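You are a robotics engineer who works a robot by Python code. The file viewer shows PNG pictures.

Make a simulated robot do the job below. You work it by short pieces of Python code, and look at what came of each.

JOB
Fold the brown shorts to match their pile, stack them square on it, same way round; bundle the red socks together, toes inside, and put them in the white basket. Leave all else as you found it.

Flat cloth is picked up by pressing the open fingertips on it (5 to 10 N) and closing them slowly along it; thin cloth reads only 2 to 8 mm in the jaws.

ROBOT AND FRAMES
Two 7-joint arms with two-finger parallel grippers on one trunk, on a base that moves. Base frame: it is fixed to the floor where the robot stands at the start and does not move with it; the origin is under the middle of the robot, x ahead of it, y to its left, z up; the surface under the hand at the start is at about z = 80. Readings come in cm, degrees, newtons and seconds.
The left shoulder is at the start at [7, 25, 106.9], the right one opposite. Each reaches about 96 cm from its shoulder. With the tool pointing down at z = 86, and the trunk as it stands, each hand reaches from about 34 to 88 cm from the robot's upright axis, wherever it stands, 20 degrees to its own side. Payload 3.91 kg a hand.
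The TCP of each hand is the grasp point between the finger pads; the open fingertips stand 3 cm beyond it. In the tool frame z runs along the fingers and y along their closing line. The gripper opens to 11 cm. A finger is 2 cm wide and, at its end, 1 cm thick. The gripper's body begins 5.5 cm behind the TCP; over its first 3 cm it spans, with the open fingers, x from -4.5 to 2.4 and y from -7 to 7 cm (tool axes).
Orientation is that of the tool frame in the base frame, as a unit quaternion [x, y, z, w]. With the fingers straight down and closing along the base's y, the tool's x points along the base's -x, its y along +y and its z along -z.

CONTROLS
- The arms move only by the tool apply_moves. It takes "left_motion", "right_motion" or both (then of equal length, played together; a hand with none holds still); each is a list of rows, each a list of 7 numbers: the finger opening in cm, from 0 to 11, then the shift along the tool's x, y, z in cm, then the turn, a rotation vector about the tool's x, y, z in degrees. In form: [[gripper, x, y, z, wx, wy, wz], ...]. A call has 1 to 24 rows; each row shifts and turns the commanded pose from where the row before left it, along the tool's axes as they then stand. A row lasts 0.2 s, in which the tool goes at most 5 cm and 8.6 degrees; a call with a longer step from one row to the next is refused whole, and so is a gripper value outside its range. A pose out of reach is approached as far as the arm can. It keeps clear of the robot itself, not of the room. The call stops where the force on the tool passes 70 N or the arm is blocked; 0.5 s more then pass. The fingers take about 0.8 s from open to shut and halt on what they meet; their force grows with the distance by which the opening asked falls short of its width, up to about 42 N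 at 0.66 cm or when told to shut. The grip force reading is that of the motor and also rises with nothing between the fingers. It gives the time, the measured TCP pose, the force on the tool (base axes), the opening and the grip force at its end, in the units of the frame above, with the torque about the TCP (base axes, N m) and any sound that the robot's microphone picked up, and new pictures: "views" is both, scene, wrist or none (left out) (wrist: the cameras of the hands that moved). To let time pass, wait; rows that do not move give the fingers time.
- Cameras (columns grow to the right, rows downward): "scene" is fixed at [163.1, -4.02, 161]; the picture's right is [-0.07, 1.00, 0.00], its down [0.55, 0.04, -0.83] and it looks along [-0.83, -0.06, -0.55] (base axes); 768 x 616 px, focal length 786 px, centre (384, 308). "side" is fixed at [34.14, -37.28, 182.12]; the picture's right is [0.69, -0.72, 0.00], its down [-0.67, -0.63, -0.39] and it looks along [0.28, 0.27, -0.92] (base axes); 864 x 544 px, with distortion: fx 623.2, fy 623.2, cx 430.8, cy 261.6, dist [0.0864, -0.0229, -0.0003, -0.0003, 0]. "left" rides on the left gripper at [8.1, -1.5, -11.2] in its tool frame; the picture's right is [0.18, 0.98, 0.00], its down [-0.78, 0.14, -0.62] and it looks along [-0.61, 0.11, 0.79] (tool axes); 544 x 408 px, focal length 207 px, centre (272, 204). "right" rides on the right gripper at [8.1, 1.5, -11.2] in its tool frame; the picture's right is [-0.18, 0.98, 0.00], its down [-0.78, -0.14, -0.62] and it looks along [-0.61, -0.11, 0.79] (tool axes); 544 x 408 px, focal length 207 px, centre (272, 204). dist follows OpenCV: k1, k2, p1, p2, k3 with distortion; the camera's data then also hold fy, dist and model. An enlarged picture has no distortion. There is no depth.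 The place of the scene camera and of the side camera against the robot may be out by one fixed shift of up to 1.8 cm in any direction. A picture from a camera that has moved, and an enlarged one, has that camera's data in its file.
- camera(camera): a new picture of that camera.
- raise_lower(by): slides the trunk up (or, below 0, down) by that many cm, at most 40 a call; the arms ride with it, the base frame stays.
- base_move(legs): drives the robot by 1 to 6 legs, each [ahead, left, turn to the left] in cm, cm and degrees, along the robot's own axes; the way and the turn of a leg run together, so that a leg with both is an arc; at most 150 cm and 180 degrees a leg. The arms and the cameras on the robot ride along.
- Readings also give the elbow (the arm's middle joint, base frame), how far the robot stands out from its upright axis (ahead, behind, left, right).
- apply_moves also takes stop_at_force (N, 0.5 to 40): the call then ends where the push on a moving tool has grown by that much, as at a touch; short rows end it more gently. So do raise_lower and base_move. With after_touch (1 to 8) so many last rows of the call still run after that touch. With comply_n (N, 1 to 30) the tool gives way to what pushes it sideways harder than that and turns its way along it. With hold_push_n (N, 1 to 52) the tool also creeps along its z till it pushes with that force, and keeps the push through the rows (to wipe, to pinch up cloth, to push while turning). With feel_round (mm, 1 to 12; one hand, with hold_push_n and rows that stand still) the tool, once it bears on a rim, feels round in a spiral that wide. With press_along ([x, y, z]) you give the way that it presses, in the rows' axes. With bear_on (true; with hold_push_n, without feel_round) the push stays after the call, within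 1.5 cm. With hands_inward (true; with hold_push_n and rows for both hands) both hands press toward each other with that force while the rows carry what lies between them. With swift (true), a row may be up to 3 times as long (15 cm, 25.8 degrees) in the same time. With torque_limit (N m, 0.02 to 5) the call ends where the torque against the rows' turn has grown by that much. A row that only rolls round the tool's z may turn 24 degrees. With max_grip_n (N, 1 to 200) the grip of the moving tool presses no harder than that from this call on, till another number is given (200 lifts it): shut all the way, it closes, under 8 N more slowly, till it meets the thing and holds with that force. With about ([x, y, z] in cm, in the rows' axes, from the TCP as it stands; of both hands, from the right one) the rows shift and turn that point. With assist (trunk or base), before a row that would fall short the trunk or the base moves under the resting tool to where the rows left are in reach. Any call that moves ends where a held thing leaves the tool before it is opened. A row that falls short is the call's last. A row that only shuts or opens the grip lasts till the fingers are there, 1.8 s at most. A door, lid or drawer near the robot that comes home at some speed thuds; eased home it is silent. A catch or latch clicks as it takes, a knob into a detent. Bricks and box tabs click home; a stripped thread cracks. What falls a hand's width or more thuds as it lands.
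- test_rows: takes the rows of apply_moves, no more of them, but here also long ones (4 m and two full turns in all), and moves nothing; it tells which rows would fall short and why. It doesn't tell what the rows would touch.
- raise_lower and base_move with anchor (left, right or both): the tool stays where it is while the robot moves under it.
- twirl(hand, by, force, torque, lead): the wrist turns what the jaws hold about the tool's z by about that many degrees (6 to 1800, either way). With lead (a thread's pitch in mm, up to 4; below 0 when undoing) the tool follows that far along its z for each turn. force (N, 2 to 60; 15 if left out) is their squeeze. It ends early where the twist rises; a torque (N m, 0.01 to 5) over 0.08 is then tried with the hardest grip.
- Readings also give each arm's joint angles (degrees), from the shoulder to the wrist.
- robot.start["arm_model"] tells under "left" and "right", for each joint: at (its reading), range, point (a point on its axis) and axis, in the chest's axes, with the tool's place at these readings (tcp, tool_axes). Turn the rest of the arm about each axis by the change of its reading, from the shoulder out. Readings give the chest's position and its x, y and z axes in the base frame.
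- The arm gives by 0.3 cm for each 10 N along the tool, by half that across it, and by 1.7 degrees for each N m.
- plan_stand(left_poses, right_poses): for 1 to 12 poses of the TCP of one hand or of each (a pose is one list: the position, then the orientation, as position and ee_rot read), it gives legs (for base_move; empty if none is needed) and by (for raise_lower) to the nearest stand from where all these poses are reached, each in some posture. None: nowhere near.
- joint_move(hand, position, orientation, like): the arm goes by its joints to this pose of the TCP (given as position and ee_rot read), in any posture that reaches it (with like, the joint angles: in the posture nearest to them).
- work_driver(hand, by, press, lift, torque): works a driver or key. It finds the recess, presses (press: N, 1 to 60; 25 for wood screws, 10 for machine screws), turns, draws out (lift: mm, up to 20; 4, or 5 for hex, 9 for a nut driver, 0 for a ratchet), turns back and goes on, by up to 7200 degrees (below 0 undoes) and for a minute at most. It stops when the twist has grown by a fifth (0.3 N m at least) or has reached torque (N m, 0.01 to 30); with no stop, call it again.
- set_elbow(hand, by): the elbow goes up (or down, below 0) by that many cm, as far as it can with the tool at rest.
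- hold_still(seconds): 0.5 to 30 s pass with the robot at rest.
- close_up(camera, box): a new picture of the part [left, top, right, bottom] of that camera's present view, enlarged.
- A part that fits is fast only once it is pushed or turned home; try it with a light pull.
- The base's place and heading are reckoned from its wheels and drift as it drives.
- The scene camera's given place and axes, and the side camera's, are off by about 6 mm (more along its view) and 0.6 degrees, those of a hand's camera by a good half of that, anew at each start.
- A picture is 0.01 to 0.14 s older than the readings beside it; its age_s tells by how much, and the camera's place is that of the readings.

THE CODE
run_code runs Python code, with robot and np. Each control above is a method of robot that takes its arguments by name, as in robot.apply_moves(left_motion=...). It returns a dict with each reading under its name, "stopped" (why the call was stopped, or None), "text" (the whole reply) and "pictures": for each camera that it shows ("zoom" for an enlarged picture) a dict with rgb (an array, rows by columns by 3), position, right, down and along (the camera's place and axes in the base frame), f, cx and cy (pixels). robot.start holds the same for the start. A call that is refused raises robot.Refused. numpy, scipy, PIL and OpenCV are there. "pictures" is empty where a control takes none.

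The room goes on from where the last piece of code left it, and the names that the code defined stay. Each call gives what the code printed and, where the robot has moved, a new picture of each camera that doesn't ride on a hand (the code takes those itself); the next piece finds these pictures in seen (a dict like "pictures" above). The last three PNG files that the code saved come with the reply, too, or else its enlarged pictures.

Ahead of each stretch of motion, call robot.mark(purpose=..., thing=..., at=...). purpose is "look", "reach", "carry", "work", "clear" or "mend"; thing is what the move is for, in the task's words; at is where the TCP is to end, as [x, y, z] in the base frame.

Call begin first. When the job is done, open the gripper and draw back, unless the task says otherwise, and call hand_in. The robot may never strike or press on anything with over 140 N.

Request:
begin()

```text
The code runs in /workdir/runs/start0.
time_s: 0.0
left_position: [67.35, 16.19, 103.81]
left_ee_rot: [-0.001, 1.0, -0.001, 0.002]
left_force: [0.0, 0.0, 0.0]
left_moment: [0.0, 0.0, 0.0]
left_opening: 11.0
left_finger_force: 0.0
left_joint angles: [108.3, 28.9, -95.1, 77.6, 104.6, -96.7, 48.9]
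left_elbow: [41.2, 42.6, 117.99]
right_position: [44.86, -22.0, 94.0]
right_ee_rot: [-0.003, 1.0, -0.003, -0.001]
right_force: [0.0, 0.0, 0.0]
right_moment: [0.0, 0.0, 0.0]
right_opening: 11.0
right_finger_force: 0.1
right_joint angles: [91.6, 54.3, -80.7, 126.9, -83.1, 98.2, -107.1]
right_elbow: [31.9, -56.3, 107.9]
trunk travel left (down, up): [-50.4, 43.6]
robot x, y, heading: [-0.02, -0.25, 0.2]
stands out: [73.0, 29.0, 50.0, 64.0]
chest position: [0.44, -0.06, 106.88]
chest axes: [[1.0, 0.0, -0.0041], [0.0, 1.0, 0.0004], [0.0041, -0.0004, 1.0]]
at 0 s; pictures: scene, side
```

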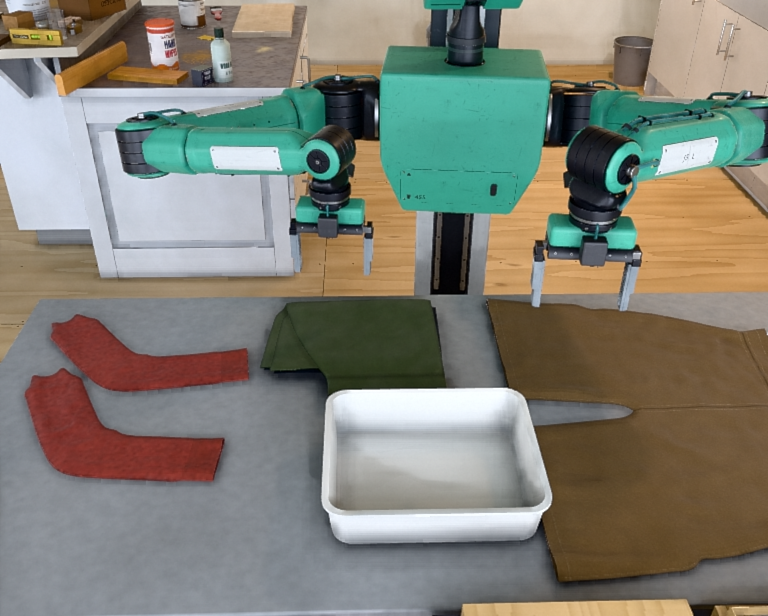

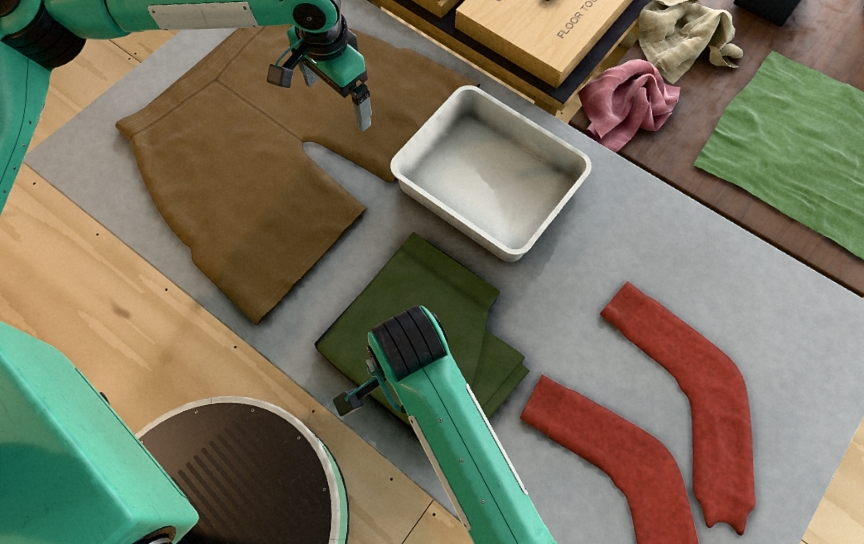

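```python
from PIL import Image
print(robot.start.keys())
print({k:(v.keys()) for k,v in robot.start['pictures'].items()})
def save(p,name):
    Image.fromarray(np.asarray(p['rgb']).astype(np.uint8)).save(name)
z1=robot.close_up(camera='scene',box=[240,270,480,420]); save(z1['pictures']['zoom'],'a.png')
z2=robot.close_up(camera='side',box=[290,210,560,440]); save(z2['pictures']['zoom'],'b.png')
print(z1['text']); print({k:v for k,v in z2['pictures']['zoom'].items() if k!='rgb'})
print({k:v for k,v in robot.start['pictures']['side'].items() if k!='rgb'})
r=robot.camera(camera='right'); save(r['pictures']['right'],'c.png')
```

```text
dict_keys(['stopped', 'text', 'time_s', 'left_position', 'left_ee_rot', 'left_force', 'left_moment', 'left_opening', 'left_finger_force', 'left_joint angles', 'left_elbow', 'right_position', 'right_ee_rot', 'right_force', 'right_moment', 'right_opening', 'right_finger_force', 'right_joint angles', 'right_elbow', 'trunk travel left (down, up)', 'robot x, y, heading', 'stands out', 'chest position', 'chest axes', 'pictures', 'arm_model'])
{'scene': dict_keys(['position', 'right', 'down', 'along', 'f', 'cx', 'cy', 'age_s', 'rgb']), 'right': dict_keys(['position', 'right', 'down', 'along', 'f', 'cx', 'cy', 'age_s', 'rgb']), 'left': dict_keys(['position', 'right', 'down', 'along', 'f', 'cx', 'cy', 'age_s', 'rgb']), 'side': dict_keys(['position', 'right', 'down', 'along', 'f', 'cx', 'cy', 'fy', 'dist', 'model', 'age_s', 'rgb'])}
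3.20 times; it has an f, cx and cy of its own
{'position': array([ 34.14, -37.28, 182.12]), 'right': array([ 0.6898, -0.724 ,  0.    ]), 'down': array([-0.666 , -0.6345, -0.3922]), 'along': array([ 0.284 ,  0.2706, -0.9199]), 'f': 1481.5, 'cx': 445.4, 'cy': 122.5, 'age_s': 0.08}
{'position': array([ 34.14, -37.28, 182.12]), 'right': array([ 0.6898, -0.724 ,  0.    ]), 'down': array([-0.666 , -0.6345, -0.3922]), 'along': array([ 0.284 ,  0.2706, -0.9199]), 'f': 623.2, 'cx': 430.8, 'cy': 261.6, 'fy': 623.2, 'dist': array([ 0.0864, -0.0229, -0.0003, -0.0003,  0.    ]), 'model': 'radial', 'age_s': 0.08}
at 0 s; pictures: a.png, b.png, c.png
```

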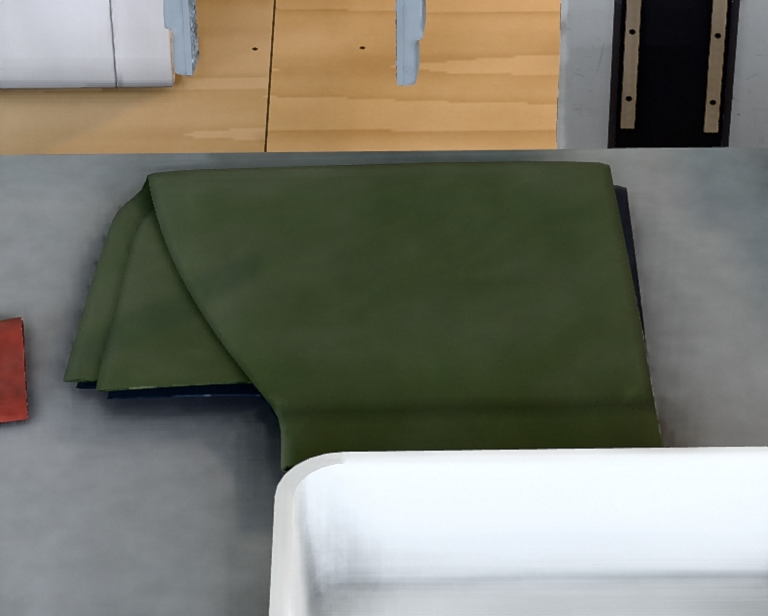

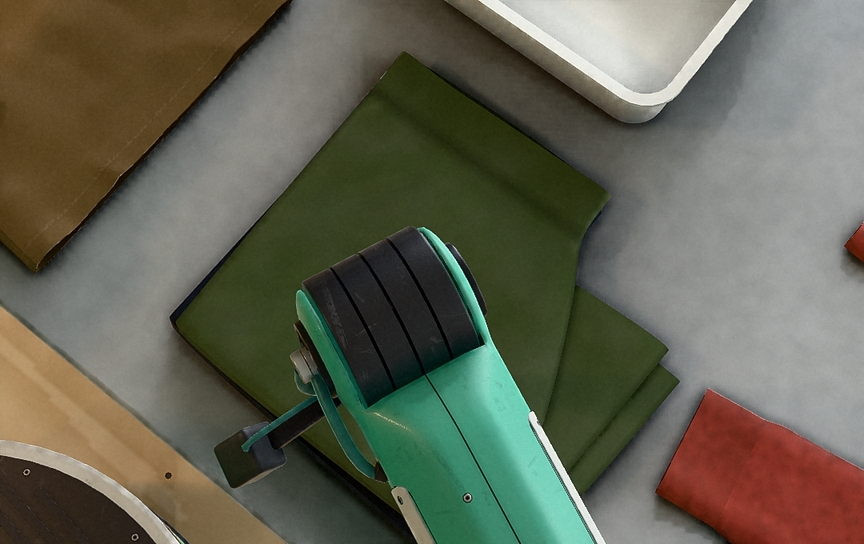

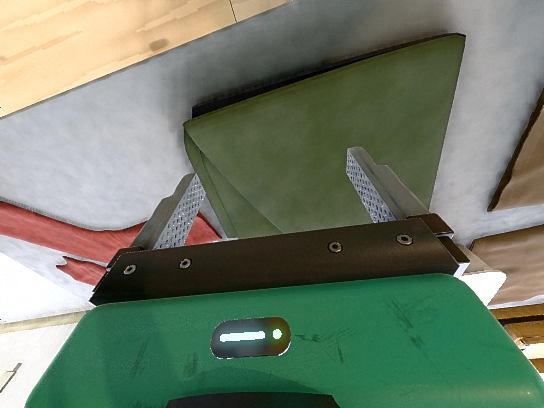

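```python
import cv2
from PIL import ImageDraw
def proj(p,P):
    P=np.asarray(P,float)
    d=P-np.asarray(p['position'])
    X=d@np.asarray(p['right']);Y=d@np.asarray(p['down']);Z=d@np.asarray(p['along'])
    Z=np.where(Z<1e-3,1e-3,Z)
    x=X/Z;y=Y/Z
    if 'dist' in p and p['dist'] is not None:
        k1,k2,p1,p2,k3=p['dist']; r2=x*x+y*y
        r2c=np.minimum(r2,2)
        s=1+k1*r2c+k2*r2c**2+k3*r2c**3
        x,y=x*s+2*p1*x*y+p2*(r2+2*x*x),y*s+p1*(r2+2*y*y)+2*p2*x*y
    return np.stack([p['f']*x+p['cx'],p.get('fy',p['f'])*y+p['cy']],-1)
def ray(p,u,v):
    x=(u-p['cx'])/p['f'];y=(v-p['cy'])/p.get('fy',p['f'])
    if 'dist' in p and p['dist'] is not None:
        K=np.array([[p['f'],0,p['cx']],[0,p.get('fy',p['f']),p['cy']],[0,0,1]])
        x,y=cv2.undistortPoints(np.array([[[u,v]]],float),K,np.asarray(p['dist'],float))[0,0]
    d=x*np.asarray(p['right'])+y*np.asarray(p['down'])+np.asarray(p['along'])
    return np.asarray(p['position'],float),d/np.linalg.norm(d)
def onz(p,u,v,z=80):
    o,d=ray(p,u,v); return o+d*(z-o[2])/d[2]
def tri(*obs):
    A=np.zeros((3,3));b=np.zeros(3)
    for p,u,v in obs:
        o,d=ray(p,u,v);M=np.eye(3)-np.outer(d,d);A+=M;b+=M@o
    X=np.linalg.solve(A,b)
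    return X,[round(float(np.linalg.norm(np.cross(X-ray(*o)[0],ray(*o)[1]))),2) for o in obs]
def ortho(p,z=80,xr=(25,105),yr=(-75,70),s=8,grid=5,name=None,gain=1.0):
    # picture: up = +x, left = +y
    xs=xr[1]-np.arange(int((xr[1]-xr[0])*s))/s; ys=yr[1]-np.arange(int((yr[1]-yr[0])*s))/s
    Y,X=np.meshgrid(ys,xs)
    uv=proj(p,np.stack([X,Y,np.full_like(X,z)],-1)).astype(np.float32)
    im=cv2.remap(np.asarray(p['rgb']).astype(np.uint8),uv[...,0],uv[...,1],cv2.INTER_CUBIC)
    im=np.clip(im*gain,0,255).astype(np.uint8)
    I=Image.fromarray(im);D=ImageDraw.Draw(I,'RGBA')
    if grid:
        for x in range(int(np.ceil(xr[0]/grid))*grid,int(xr[1])+1,grid):
            r=(xr[1]-x)*s;D.line([(0,r),(I.size[0],r)],fill=(255,255,255,70 if x%10==0 else 30));D.text((2,r-10),str(x),fill=(255,255,0,255))
        for y in range(int(np.ceil(yr[0]/grid))*grid,int(yr[1])+1,grid):
            c=(yr[1]-y)*s;D.line([(c,0),(c,I.size[1])],fill=(255,255,255,70 if y%10==0 else 30));D.text((c+2,2),str(y),fill=(255,255,0,255))
    if name:I.save(name)
    return I
S0=robot.start['pictures']
ortho(S0['scene'],name='a.png');ortho(S0['side'],name='b.png')
r=robot.camera(camera='left'); L0=r['pictures']['left']; save(L0,'c.png')
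```

```text
at 0 s; pictures: a.png, b.png, c.png
```

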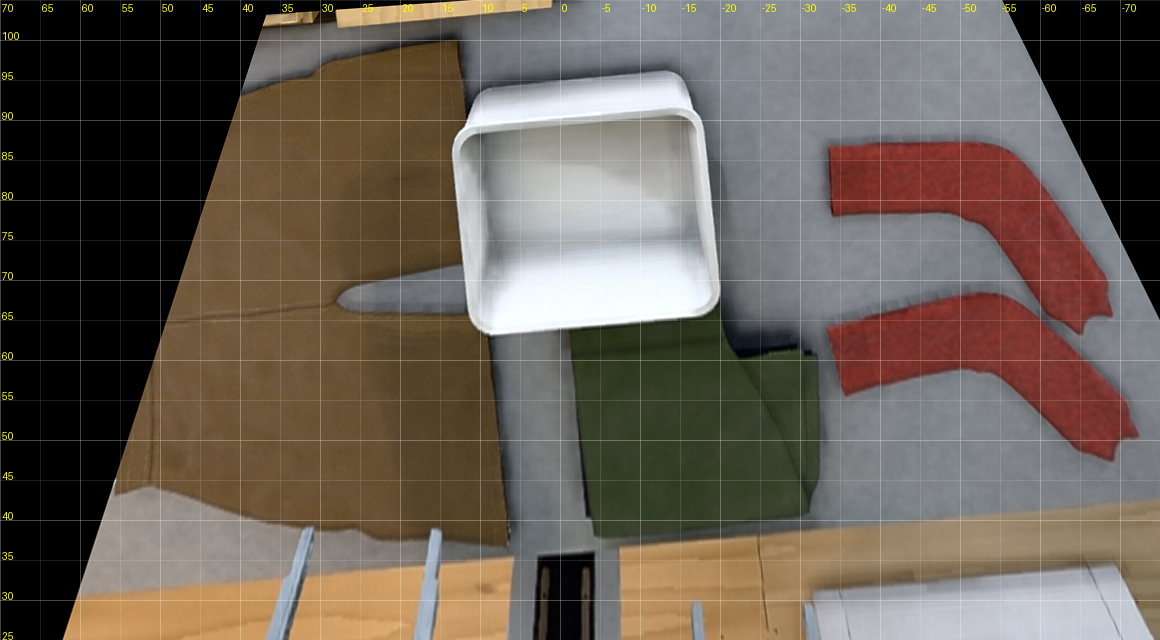

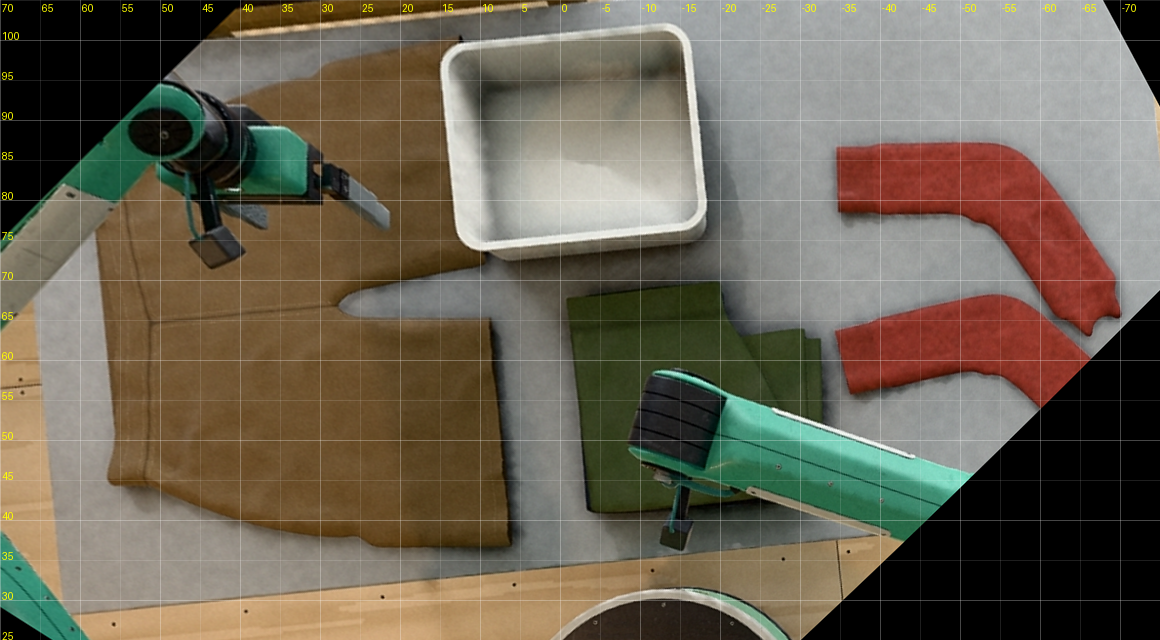

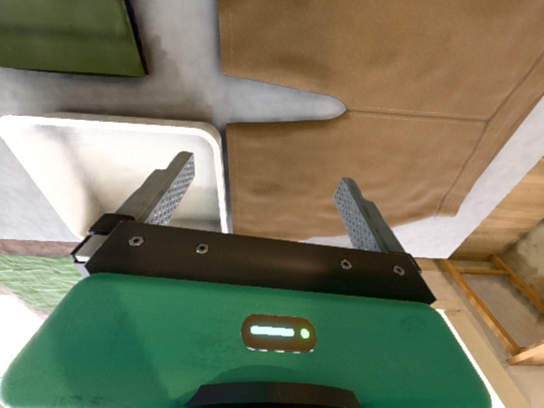

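```python
import pprint
pprint.pprint(robot.start['arm_model'],width=160)
Za=robot.close_up(camera='side',box=[90,0,490,340])['pictures']['zoom']; save(Za,'a.png')
Zb=robot.close_up(camera='scene',box=[10,290,270,500])['pictures']['zoom']; save(Zb,'b.png')
Zc=robot.close_up(camera='right',box=[160,10,490,250])['pictures']['zoom']; save(Zc,'c.png')
```

```text
{'left': {'at': [108.29, 28.95, -95.11, 77.6, 104.58, -96.74, 48.91],
          'axis': [[0.0, -1.0, 0.0004],
                   [-0.3177, 0.0004, 0.9482],
                   [-0.8297, -0.4841, -0.2778],
                   [0.2756, 0.0775, -0.9581],
                   [-0.6521, 0.7474, -0.1272],
                   [-0.7529, -0.6581, -0.0071],
                   [-0.0119, 0.0028, 0.9999]],
          'point': [[6.56, 17.49, 0.05],
                    [6.56, 25.05, 0.05],
                    [16.52, 30.86, 3.38],
                    [40.72, 42.67, 11.3],
                    [49.86, 35.14, 13.32],
                    [66.27, 16.33, 16.52],
                    [66.33, 16.32, 11.02]],
          'range': [[-66.0, 170.0], [-23.0, 147.0], [-147.0, 147.0], [2.0, 144.0], [-164.0, 164.0], [-115.0, 115.0], [-172.0, 172.0]],
          'slides': [False, False, False, False, False, False, False],
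          'tcp': [66.49, 16.28, -2.48],
          'tool_axes': [[-0.9999, -0.0012, -0.0119], [-0.0011, 1.0, -0.0028], [0.0119, -0.0028, -0.9999]]},
 'right': {'at': [91.57, 54.32, -80.68, 126.91, -83.1, 98.16, -107.13],
           'axis': [[0.0, -1.0, 0.0004],
                    [0.0315, -0.0004, -0.9995],
                    [0.583, -0.8123, 0.0187],
                    [-0.1626, -0.0941, 0.9822],
                    [0.2865, 0.9481, 0.1382],
                    [-0.9569, 0.2903, -0.0082],
                    [0.0068, -0.0059, -1.0]],
           'point': [[6.56, -17.39, 0.07],
                     [6.56, -24.95, 0.07],
                     [13.56, -34.7, 0.3],
                     [31.48, -56.29, 1.19],
                     [36.76, -45.68, 3.09],
                     [43.96, -21.82, 6.56],
                     [44.0, -21.85, 1.06]],
           'range': [[-66.0, 170.0], [-23.0, 147.0], [-147.0, 147.0], [2.0, 144.0], [-164.0, 164.0], [-115.0, 115.0], [-172.0, 172.0]],
           'slides': [False, False, False, False, False, False, False],
           'tcp': [44.09, -21.93, -12.44],
           'tool_axes': [[-1.0, -0.0044, -0.0068], [-0.0043, 1.0, -0.0059], [0.0068, -0.0059, -1.0]]}}
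at 0 s; pictures: a.png, b.png, c.png
```

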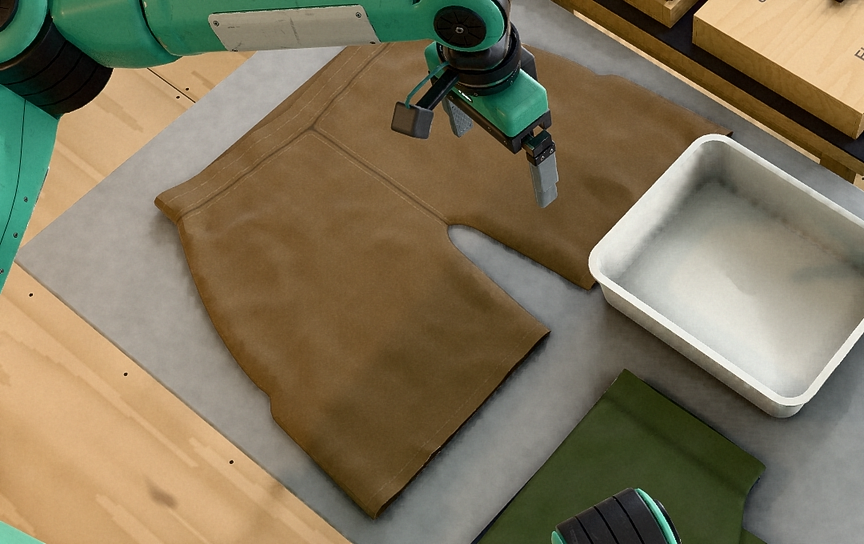

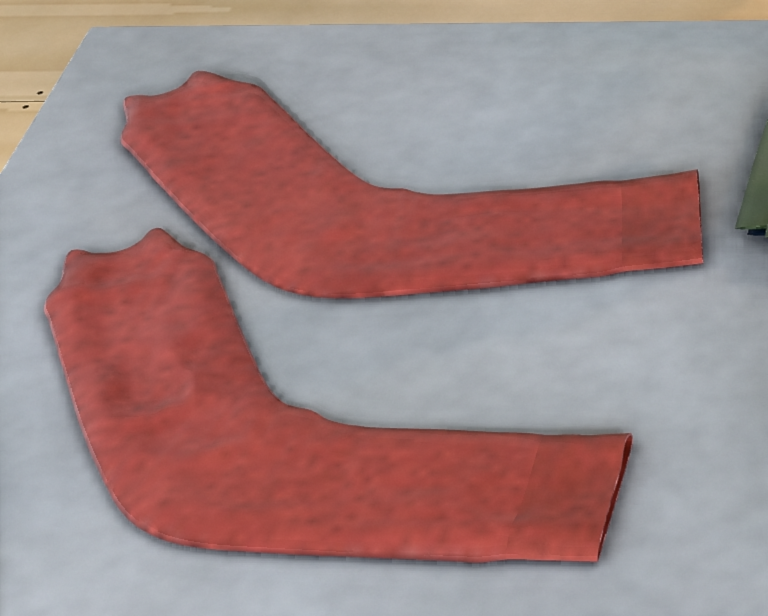

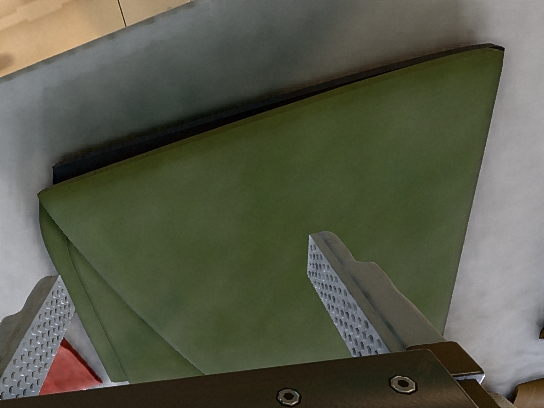

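```python
Z1=z1['pictures']['zoom'];Z2=z2['pictures']['zoom']
np.set_printoptions(precision=2,suppress=True)
print('pile near +y',tri((Z1,609,164),(Z2,175,325),(Zc,502,51)))
print('pile near -y',tri((Z1,148,176),(Zc,40,196)))
print('pile waist -y',tri((Z1,283,468),(Z2,609,195)))
print('pile waist +y',tri((Z2,404,52),(L0,143,76)))
print('leg1',tri((Z1,98,389),(Z2,668,349)))
print('leg2',tri((Z1,65,380),(Z2,679,381)))
print('sock cuff',tri((Zb,697,171),(S0['side'],521,417)), tri((Zb,703,262),(S0['side'],542,375)))
print('sock cuff2',tri((Zb,631,434),(S0['side'],600,313)), tri((Zb,598,560),(S0['side'],628,281)))
print('crotch',tri((S0['scene'],634,411),(Za,448,226),(L0,347,110)))
print('hem near',tri((S0['scene'],487,301),(Za,376,517)))
print('hem far',tri((S0['scene'],559,581),(Za,731,132)))
print('waist near',tri((Za,155,203),(S0['scene'],767,329)))
print('waist far',onz(L0,455,216,80.5),'waist ctr',tri((Za,313,128),(L0,487,121)))
for zz in (88,90,92):
    a=np.asarray(ortho(S0['scene'],z=zz,xr=(60,105),yr=(-25,20),s=8));b=np.asarray(ortho(S0['side'],z=zz,xr=(60,105),yr=(-25,20),s=8))
    if zz==88: im=[]
    im.append(np.vstack([a,b]))
Image.fromarray(np.hstack(im)).save('a.png')
Zl=robot.close_up(camera='left',box=[200,0,544,258])['pictures']['zoom']; save(Zl,'b.png')
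ortho(L0,z=80.5,xr=(35,110),yr=(-10,70),s=10,name='c.png')
```

```text
pile near +y (array([40.23, -4.17, 81.49]), [0.11, 0.95, 0.99])
pile near -y (array([ 42.36, -31.32,  80.94]), [0.55, 0.55])
pile waist -y (array([ 69.13, -19.8 ,  81.59]), [0.4, 0.4])
pile waist +y (array([66.35, -1.84, 82.68]), [0.48, 0.48])
leg1 (array([ 63.39, -30.15,  81.43]), [0.49, 0.49])
leg2 (array([ 62.29, -32.12,  81.06]), [0.5, 0.5])
sock cuff (array([ 55.9 , -35.88,  80.09]), [0.49, 0.49]) (array([ 63.6 , -33.95,  79.52]), [0.53, 0.53])
sock cuff2 (array([ 78.44, -34.32,  80.28]), [0.49, 0.49]) (array([ 86.65, -34.1 ,  79.79]), [0.6, 0.6])
crotch (array([66.36, 28.39, 78.99]), [0.18, 0.68, 0.72])
hem near (array([37.17,  6.44, 79.56]), [0.18, 0.18])
hem far (array([100.35,  12.67,  80.17]), [0.25, 0.25])
waist near (array([44.42, 55.54, 80.58]), [0.17, 0.17])
waist far [81.85 60.13 80.5 ] waist ctr (array([62.4 , 44.36, 86.96]), [0.4, 0.4])
at 0 s; pictures: a.png, b.png, c.png
```

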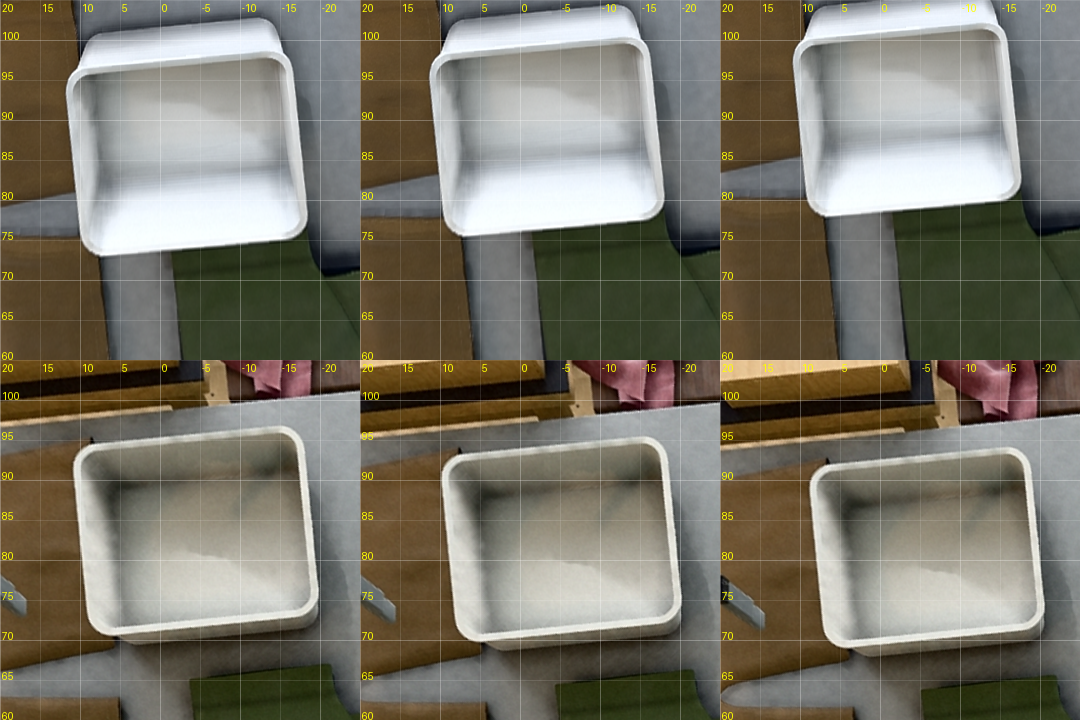

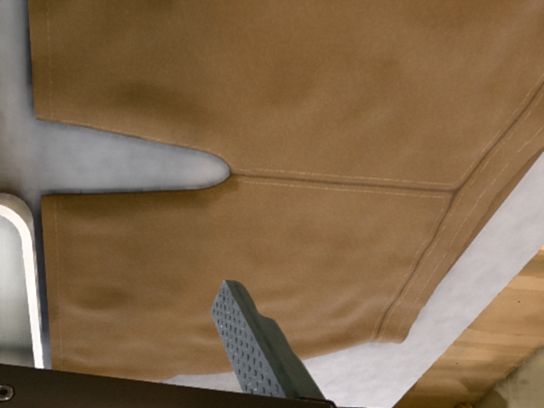

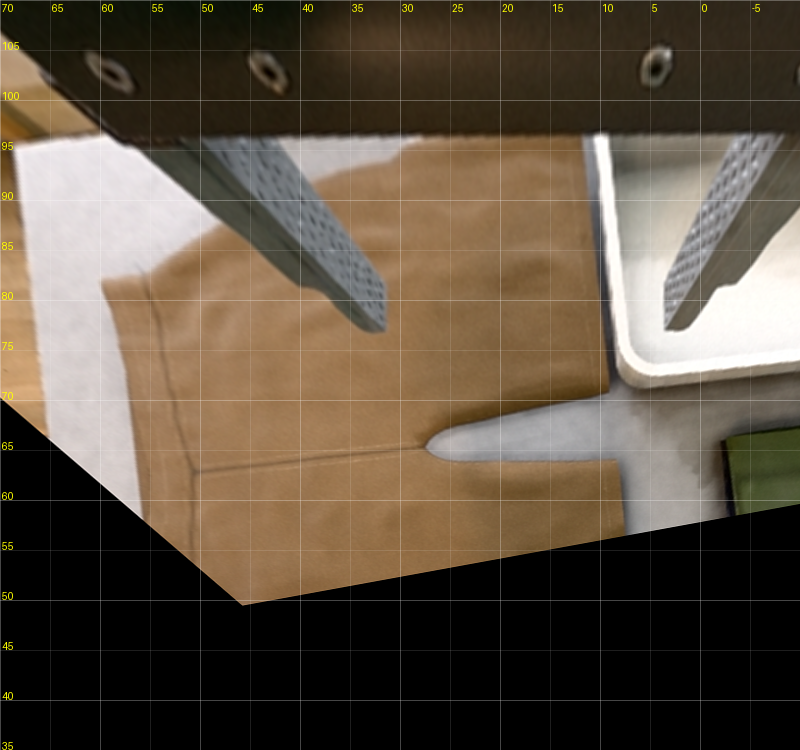

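```python
Zd=robot.close_up(camera='side',box=[100,354,400,544])['pictures']['zoom']; save(Zd,'a.png')
from scipy.optimize import least_squares
pts=[(137,437),(160,415),(190,402),(225,397),(260,402),(295,420),(325,452),(341,490),(343,520)]
for h in (15,20,25,30,35,40,45):
    P=np.array([onz(S0['side'],u,v,h)[:2] for u,v in pts])
    r_=least_squares(lambda c:np.linalg.norm(P-c[:2],axis=1)-c[2],[0,0,25]); print(h,r_.x,np.abs(r_.fun).max())
for uv in [(25,163),(130,248),(260,355),(440,502)]: print(onz(S0['side'],*uv,80))
for uv in [(41,299),(250,297),(480,295)]: print(onz(S0['scene'],*uv,80))
Ze=robot.close_up(camera='scene',box=[330,180,570,372])['pictures']['zoom']; save(Ze,'b.png')
R0=robot.camera(camera='right')['pictures']['right']
ortho(R0,z=81.5,xr=(25,75),yr=(-50,20),s=14,name='c.png')
```

```text
15 [-2.1   1.64 31.71] 0.7686606810664429
20 [-1.02  0.47 30.76] 0.7456633897971088
25 [ 0.07 -0.69 29.81] 0.7226662698844066
30 [ 1.15 -1.86 28.86] 0.6996688833705136
35 [ 2.24 -3.02 27.92] 0.6766716774182555
40 [ 3.32 -4.19 26.97] 0.6536743100427067
45 [ 4.4  -5.35 26.02] 0.6306770456588815
[28.33 60.59 80.  ]
[30.94 32.98 80.  ]
[33.88  1.67 80.  ]
[ 37.98 -35.55  80.  ]
[ 42.99 -77.68  80.  ]
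[ 39.49 -38.34  80.  ]
[35.69  5.3  80.  ]
at 0 s; pictures: a.png, b.png, c.png
```

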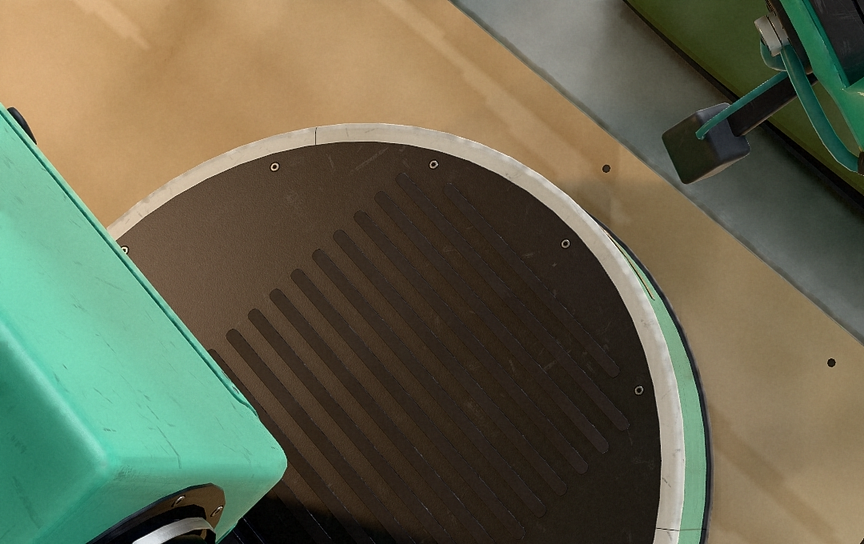

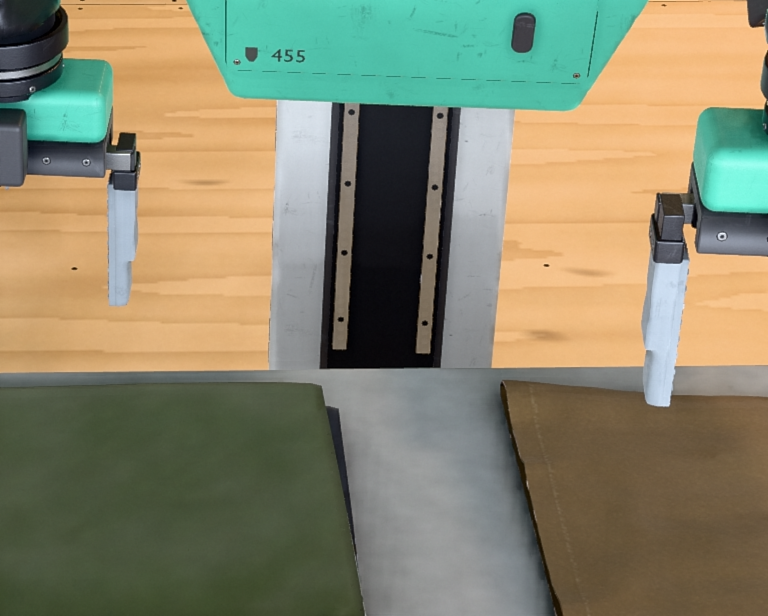

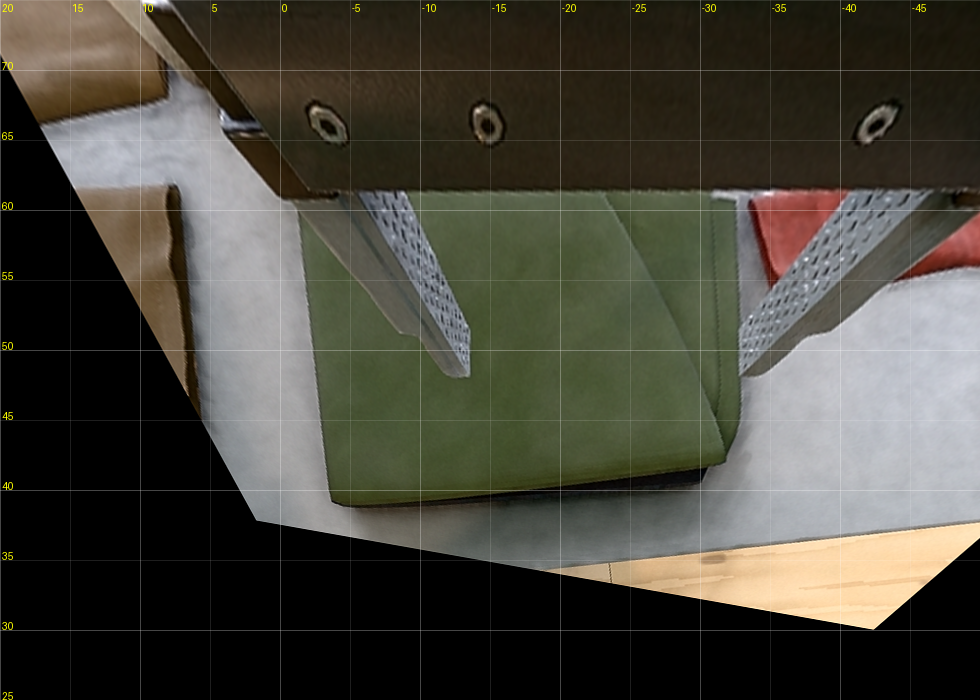

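```python
from scipy.spatial.transform import Rotation as Rot
ST=dict(robot.start)
def pose(h,st=None):
    st=st or ST
    return np.array(st[h+'_position'],float),Rot.from_quat(st[h+'_ee_rot']).as_matrix()
def tipbox(h,st=None):
    st=st or ST
    p,R=pose(h,st);o=st[h+'_opening']/2
    out=[]
    for s in (-1,1):
        out.append([p+R@np.array([a,s*b,3]) for a,b in ((-1,o),(1,o),(1,o+1),(-1,o+1),(-1,o))])
    return np.array(out)
def overlay(p,polys,name=None,col=(255,0,0)):
    I=Image.fromarray(np.asarray(p['rgb']).astype(np.uint8));D=ImageDraw.Draw(I)
    for pl in polys:
        uv=proj(p,np.array(pl));D.line([tuple(x) for x in uv],fill=col)
    if name:I.save(name)
    return I
def zoom(cam,box): return robot.close_up(camera=cam,box=[int(b) for b in box])['pictures']['zoom']
A=zoom('scene',[515,220,650,328]);overlay(A,tipbox('left'),'a.png')
B=zoom('scene',[270,195,405,303]);overlay(B,tipbox('right'),'b.png')
C=zoom('side',[265,50,409,141]);overlay(C,tipbox('left'),'c.png')
for p,h in ((A,'left'),(B,'right'),(C,'left')): print(proj(p,tipbox(h)[:,:4]).round(0).tolist(),p['f'])
```

```text
[[[115.0, 438.0], [108.0, 395.0], [68.0, 394.0], [75.0, 436.0]], [[564.0, 455.0], [550.0, 412.0], [591.0, 414.0], [606.0, 457.0]]] 4474.2
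[[[156.0, 405.0], [166.0, 372.0], [134.0, 371.0], [124.0, 404.0]], [[513.0, 419.0], [518.0, 386.0], [551.0, 387.0], [545.0, 420.0]]] 4474.2
[[[564.0, 441.0], [508.0, 488.0], [535.0, 511.0], [591.0, 463.0]], [[278.0, 205.0], [222.0, 249.0], [197.0, 228.0], [253.0, 184.0]]] 3764.3
at 0 s; pictures: a.png, b.png, c.png
```

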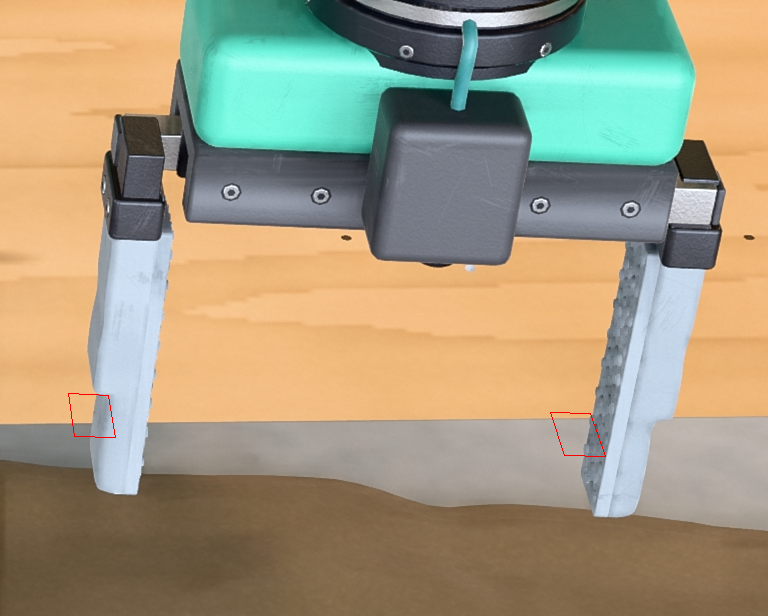

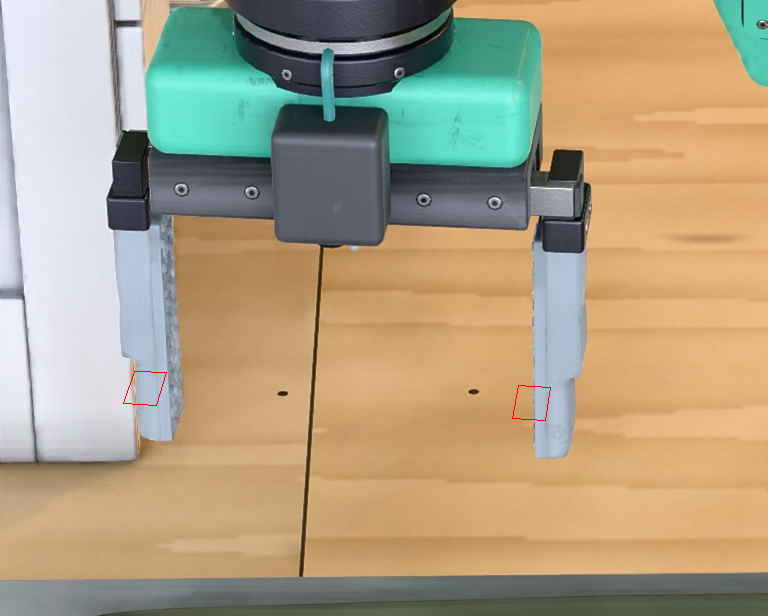

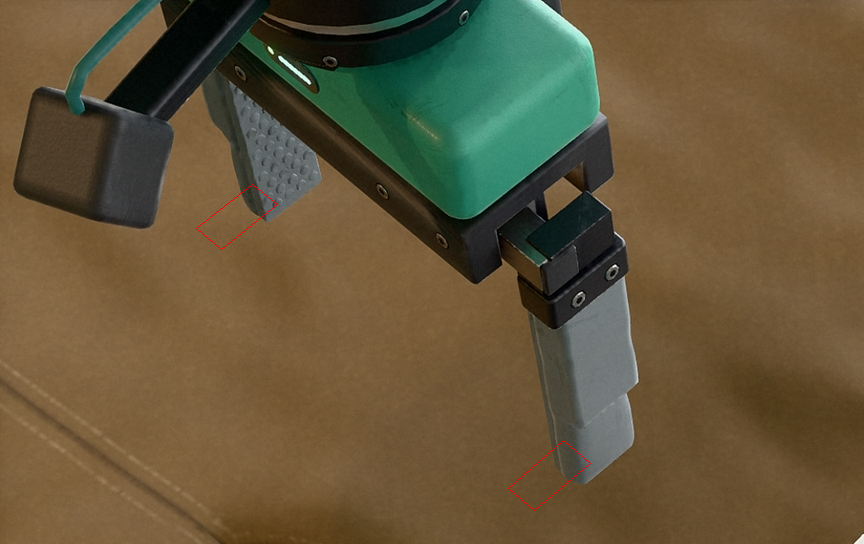

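```python
def corr(p,c):
    q=dict(p);R=Rot.from_rotvec(np.radians(c[3:6])).as_matrix()
    q['position']=np.asarray(p['position'])+c[:3]
    for k in ('right','down','along'):q[k]=R@np.asarray(p[k])
    return q
tl=tipbox('left');tr=tipbox('right')
known=[('scene',A,tl[0,0],(137,494)),('scene',A,tl[1,0],(594,516)),('scene',B,tr[0,0],(173,440)),('scene',B,tr[1,0],(536,458)),
 ('side',C,tl[0,2],(582,487)),('side',C,tl[0,3],(634,443)),('side',C,tl[1,1],(268,221)),('side',C,tl[1,0],(321,178))]
shared=[([('scene',Zb,(697,171)),('side',S0['side'],(521,417))],80.3),
 ([('scene',Zb,(703,262)),('side',S0['side'],(542,375))],80.3),
 ([('scene',Zb,(631,434)),('side',S0['side'],(600,313))],80.3),
 ([('scene',Zb,(598,560)),('side',S0['side'],(628,281))],80.3),
 ([('scene',S0['scene'],(634,411)),('side',Za,(448,226)),('L',Zl,(231,173))],80.3),
 ([('scene',S0['scene'],(487,301)),('side',Za,(376,517))],80.3),
 ([('scene',S0['scene'],(559,581)),('side',Za,(731,132))],80.3),
 ([('side',Za,(313,128)),('L',Zl,(455,191))],80.3),
 ([('side',Za,(549,331)),('L',Zl,(36,119))],80.3),
 ([('scene',Z1,(609,164)),('side',Z2,(175,325)),('R',Zc,(502,51))],None),
 ([('scene',Z1,(148,176)),('R',Zc,(40,196))],None),
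 ([('scene',Z1,(283,468)),('side',Z2,(609,195))],None),
 ([('side',Z2,(404,52)),('L',L0,(143,76))],None),
 ([('scene',Z1,(98,389)),('side',Z2,(668,349))],None),
 ([('scene',Z1,(65,380)),('side',Z2,(679,381))],None)]
names=['scene','side','L','R']
def unpack(x):
    c={n:x[3+6*i:9+6*i].copy() for i,n in enumerate(names)}
    for n in ('scene','side'):c[n][:3]+=x[:3]
    return c,x[27],x[28:].reshape(-1,3)
def res(x):
    c,dz,P=unpack(x);r=[x[:3]/1.0,x[3:15]/0.45,x[15:27]/0.3,[dz/0.5]]
    for n,p,X,uv in known:
        q=corr(p,c[n]);r.append((proj(q,X)-uv)/p['f']*np.linalg.norm(X-q['position'])/0.25)
    for (obs,z),X in zip(shared,P):
        for n,p,uv in obs:
            q=corr(p,c[n]);r.append((proj(q,X)-uv)/p['f']*np.linalg.norm(X-q['position'])/0.15)
        if z:r.append([(X[2]-z-dz)/0.2])
    return np.concatenate(r)
x0=np.concatenate([np.zeros(28)]+[onz(o[0][1],*o[0][2],80.5) for o,z in shared])
sol=least_squares(res,x0);CAL,dz,P=unpack(sol.x)
print(CAL,dz);print(P);print(np.abs(sol.fun).max(),sol.cost)
def C_(cam,p): return corr(p,CAL[cam]) if cam in CAL else p
ortho(C_('side',S0['side']),z=80.3,xr=(25,105),yr=(-40,65),s=11,name='a.png')
ortho(C_('scene',S0['scene']),z=80.3,xr=(25,105),yr=(-40,65),s=11,name='b.png')
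```

```text
{'scene': array([-0.66, -0.31,  0.53,  0.27,  0.23,  0.38]), 'side': array([-0.66, -0.11,  0.02,  0.11,  0.22,  0.42]), 'L': array([-0.13,  0.28, -0.2 ,  0.1 ,  0.09, -0.34]), 'R': array([ 0.36, -0.12, -0.19, -0.07, -0.13, -0.1 ])} 0.10947877183475126
[[ 54.79 -36.12  80.59]
 [ 62.48 -34.14  80.24]
 [ 77.25 -34.43  80.58]
 [ 85.46 -34.14  80.26]
 [ 65.22  27.93  80.21]
 [ 35.78   5.92  80.49]
 [ 98.67  12.73  80.43]
 [ 62.86  50.84  80.47]
 [ 63.84   8.82  80.44]
 [ 39.65  -4.83  82.69]
 [ 42.44 -31.39  82.18]
 [ 67.81 -20.    82.17]
 [ 65.61  -1.45  82.38]
 [ 62.21 -30.36  82.03]
 [ 61.14 -32.33  81.66]]
1.2092548209944496 11.628372864567378
at 0 s; pictures: a.png, b.png
```

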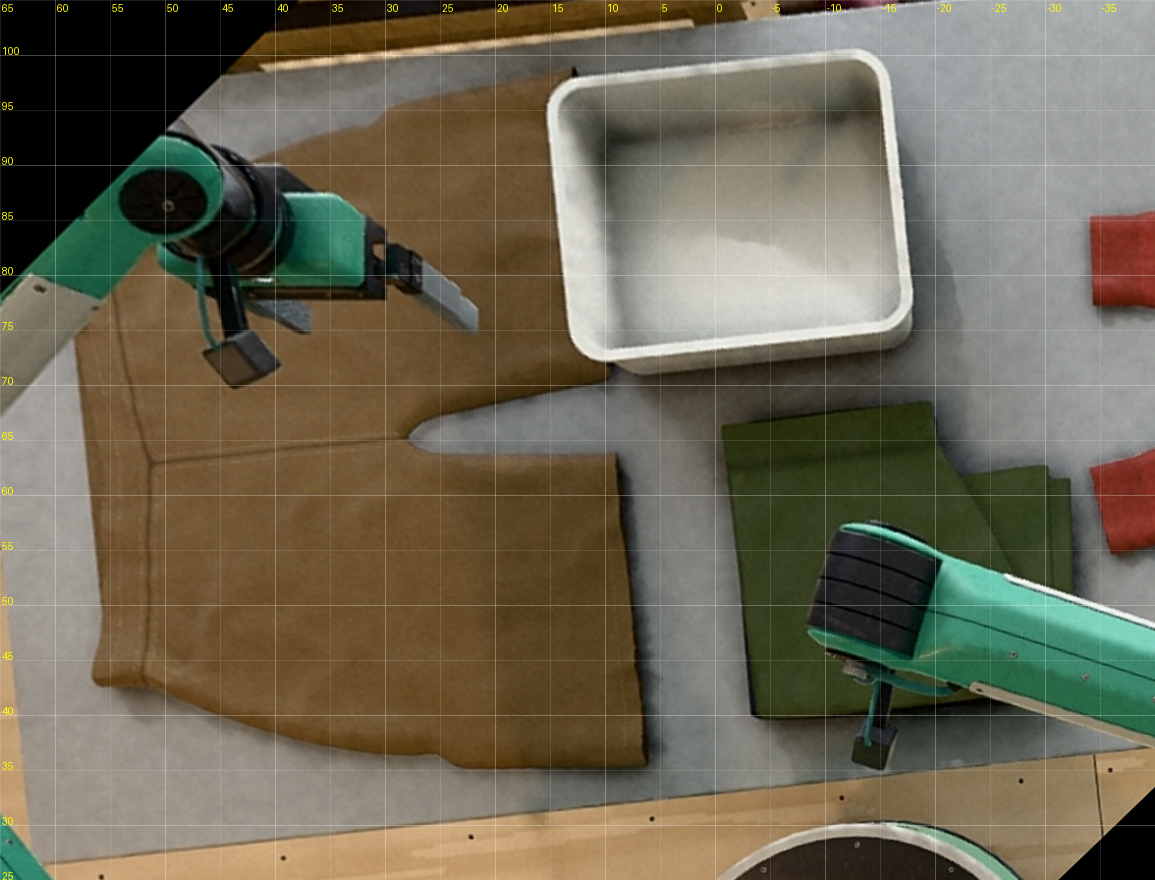

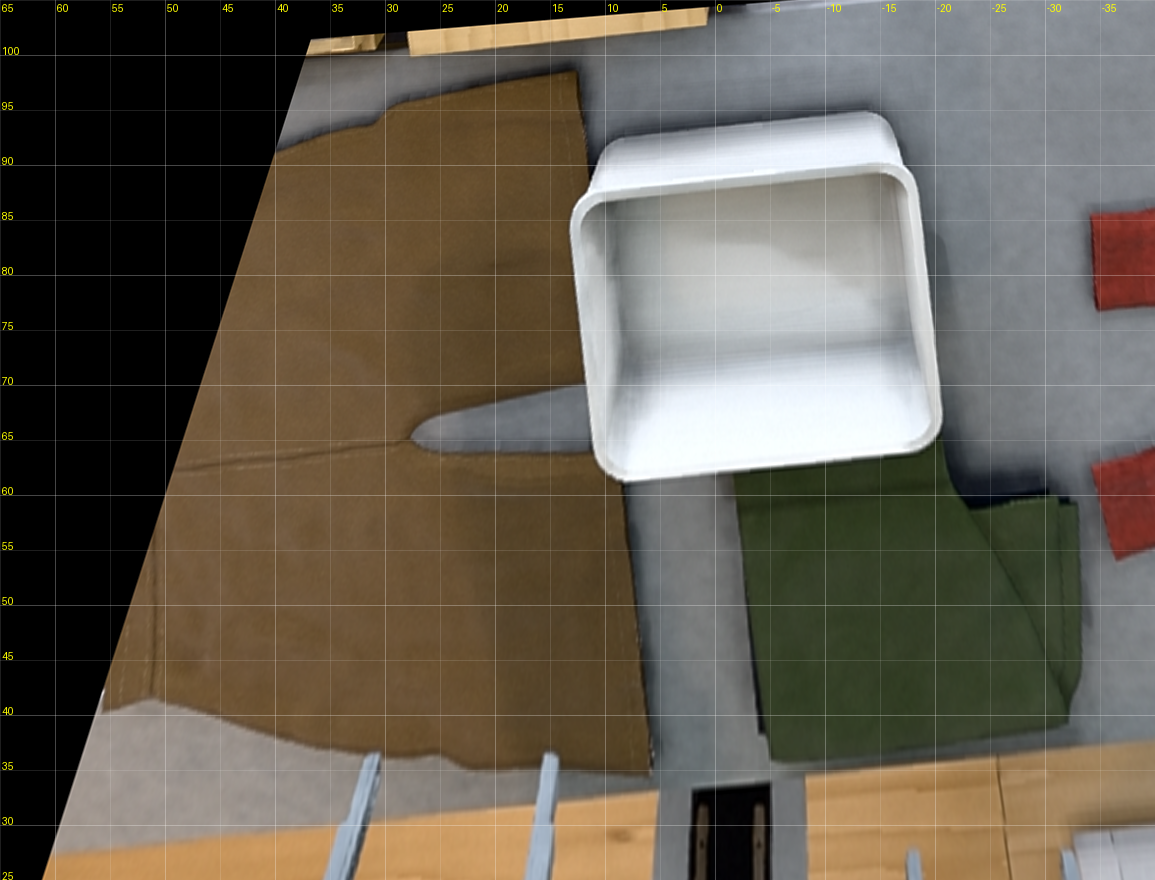

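```python
save(zoom('right',[440,70,544,270]),'a.png')
save(zoom('scene',[150,400,278,502]),'b.png')
save(zoom('left',[60,0,240,135]),'c.png')
```

```text
at 0 s; pictures: a.png, b.png, c.png
```

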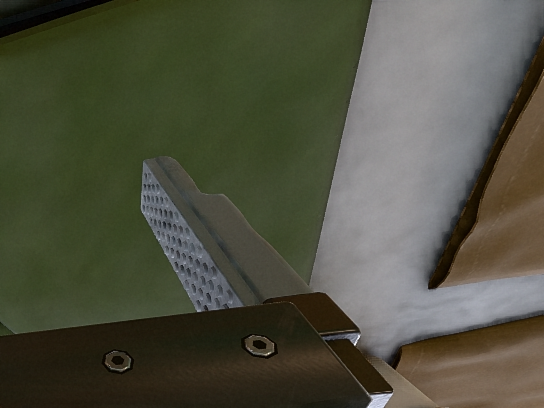

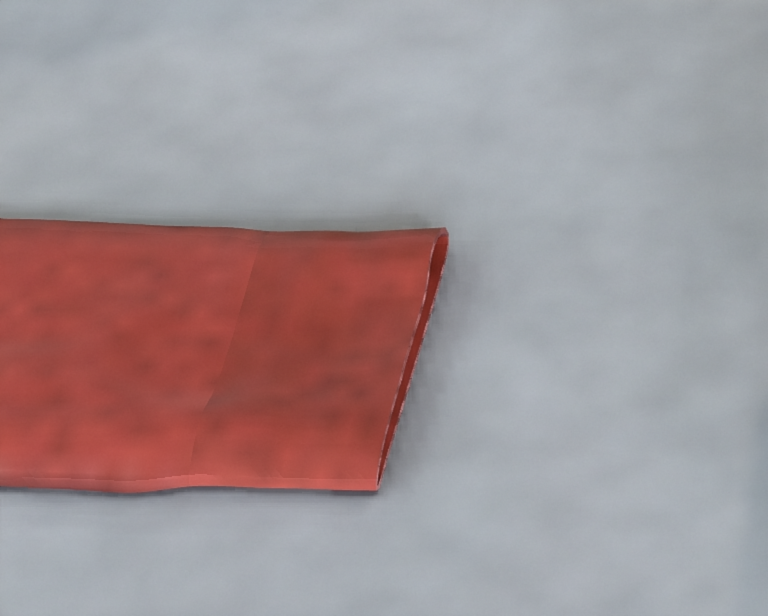

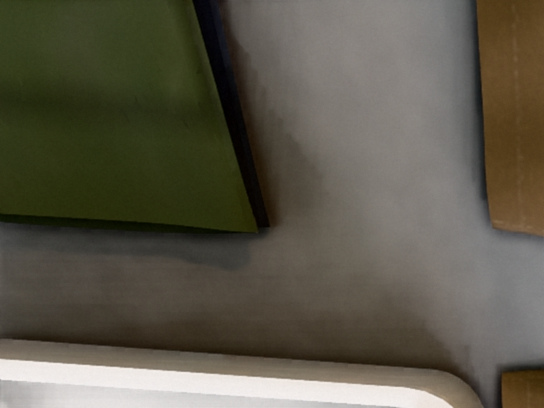

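```python
def toolR(yaw=0,tilt=0,tdir=0):
    # yaw: about base z from the default (closing along y, camera toward the robot); tilt: fingers lean toward heading tdir
    R0_=np.array([[-1,0,0],[0,1,0],[0,0,-1.]])
    Rz=Rot.from_euler('z',yaw,degrees=True).as_matrix()
    ax=np.array([np.sin(np.radians(tdir)),-np.cos(np.radians(tdir)),0])
    return Rot.from_rotvec(ax*np.radians(tilt)).as_matrix()@Rz@R0_
def P7(p,R): return list(map(float,p))+list(map(float,Rot.from_matrix(R).as_quat()))
print(toolR(0,30,0)[:,2])
r=robot.plan_stand(left_poses=[P7([81,56,83],toolR(96))],right_poses=[P7([97,19.5,83],toolR(96))]);print(r['text'])
r=robot.plan_stand(right_poses=[P7([125,0,83],toolR(0))]);print(r['text'])
r=robot.plan_stand(right_poses=[P7([150,-20,95],toolR(0))]);print(r['text'])
AM=robot.start['arm_model']
def fk(h,q,full=False):
    m=AM[h];R=np.eye(3);t=np.zeros(3);pts=[]
    for i in range(7):
        a=np.array(m['axis'][i]);p=np.array(m['point'][i])
        pts.append(R@p+t)
        Ri=Rot.from_rotvec(a/np.linalg.norm(a)*np.radians(q[i]-m['at'][i])).as_matrix()
        t=t+R@(p-Ri@p);R=R@Ri
    T=R@np.array(m['tcp'])+t;Rt=R@np.array(m['tool_axes']).T
    return (T,Rt,np.array(pts)) if full else (T,Rt)
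print(fk('left',ST['left_joint angles']))
```

```text
[ 0.5   0.   -0.87]
legs: [[30.0, 15.0, 0.0], [0.0, 0.0, 15.0]]
by: 0.0
legs: None
by: None
legs: None
by: None
(array([66.49, 16.21, -2.47]), array([[-1.  ,  0.  ,  0.01],
       [-0.  ,  1.  , -0.  ],
       [-0.01, -0.  , -1.  ]]))
at 0 s; pictures: scene, side
```

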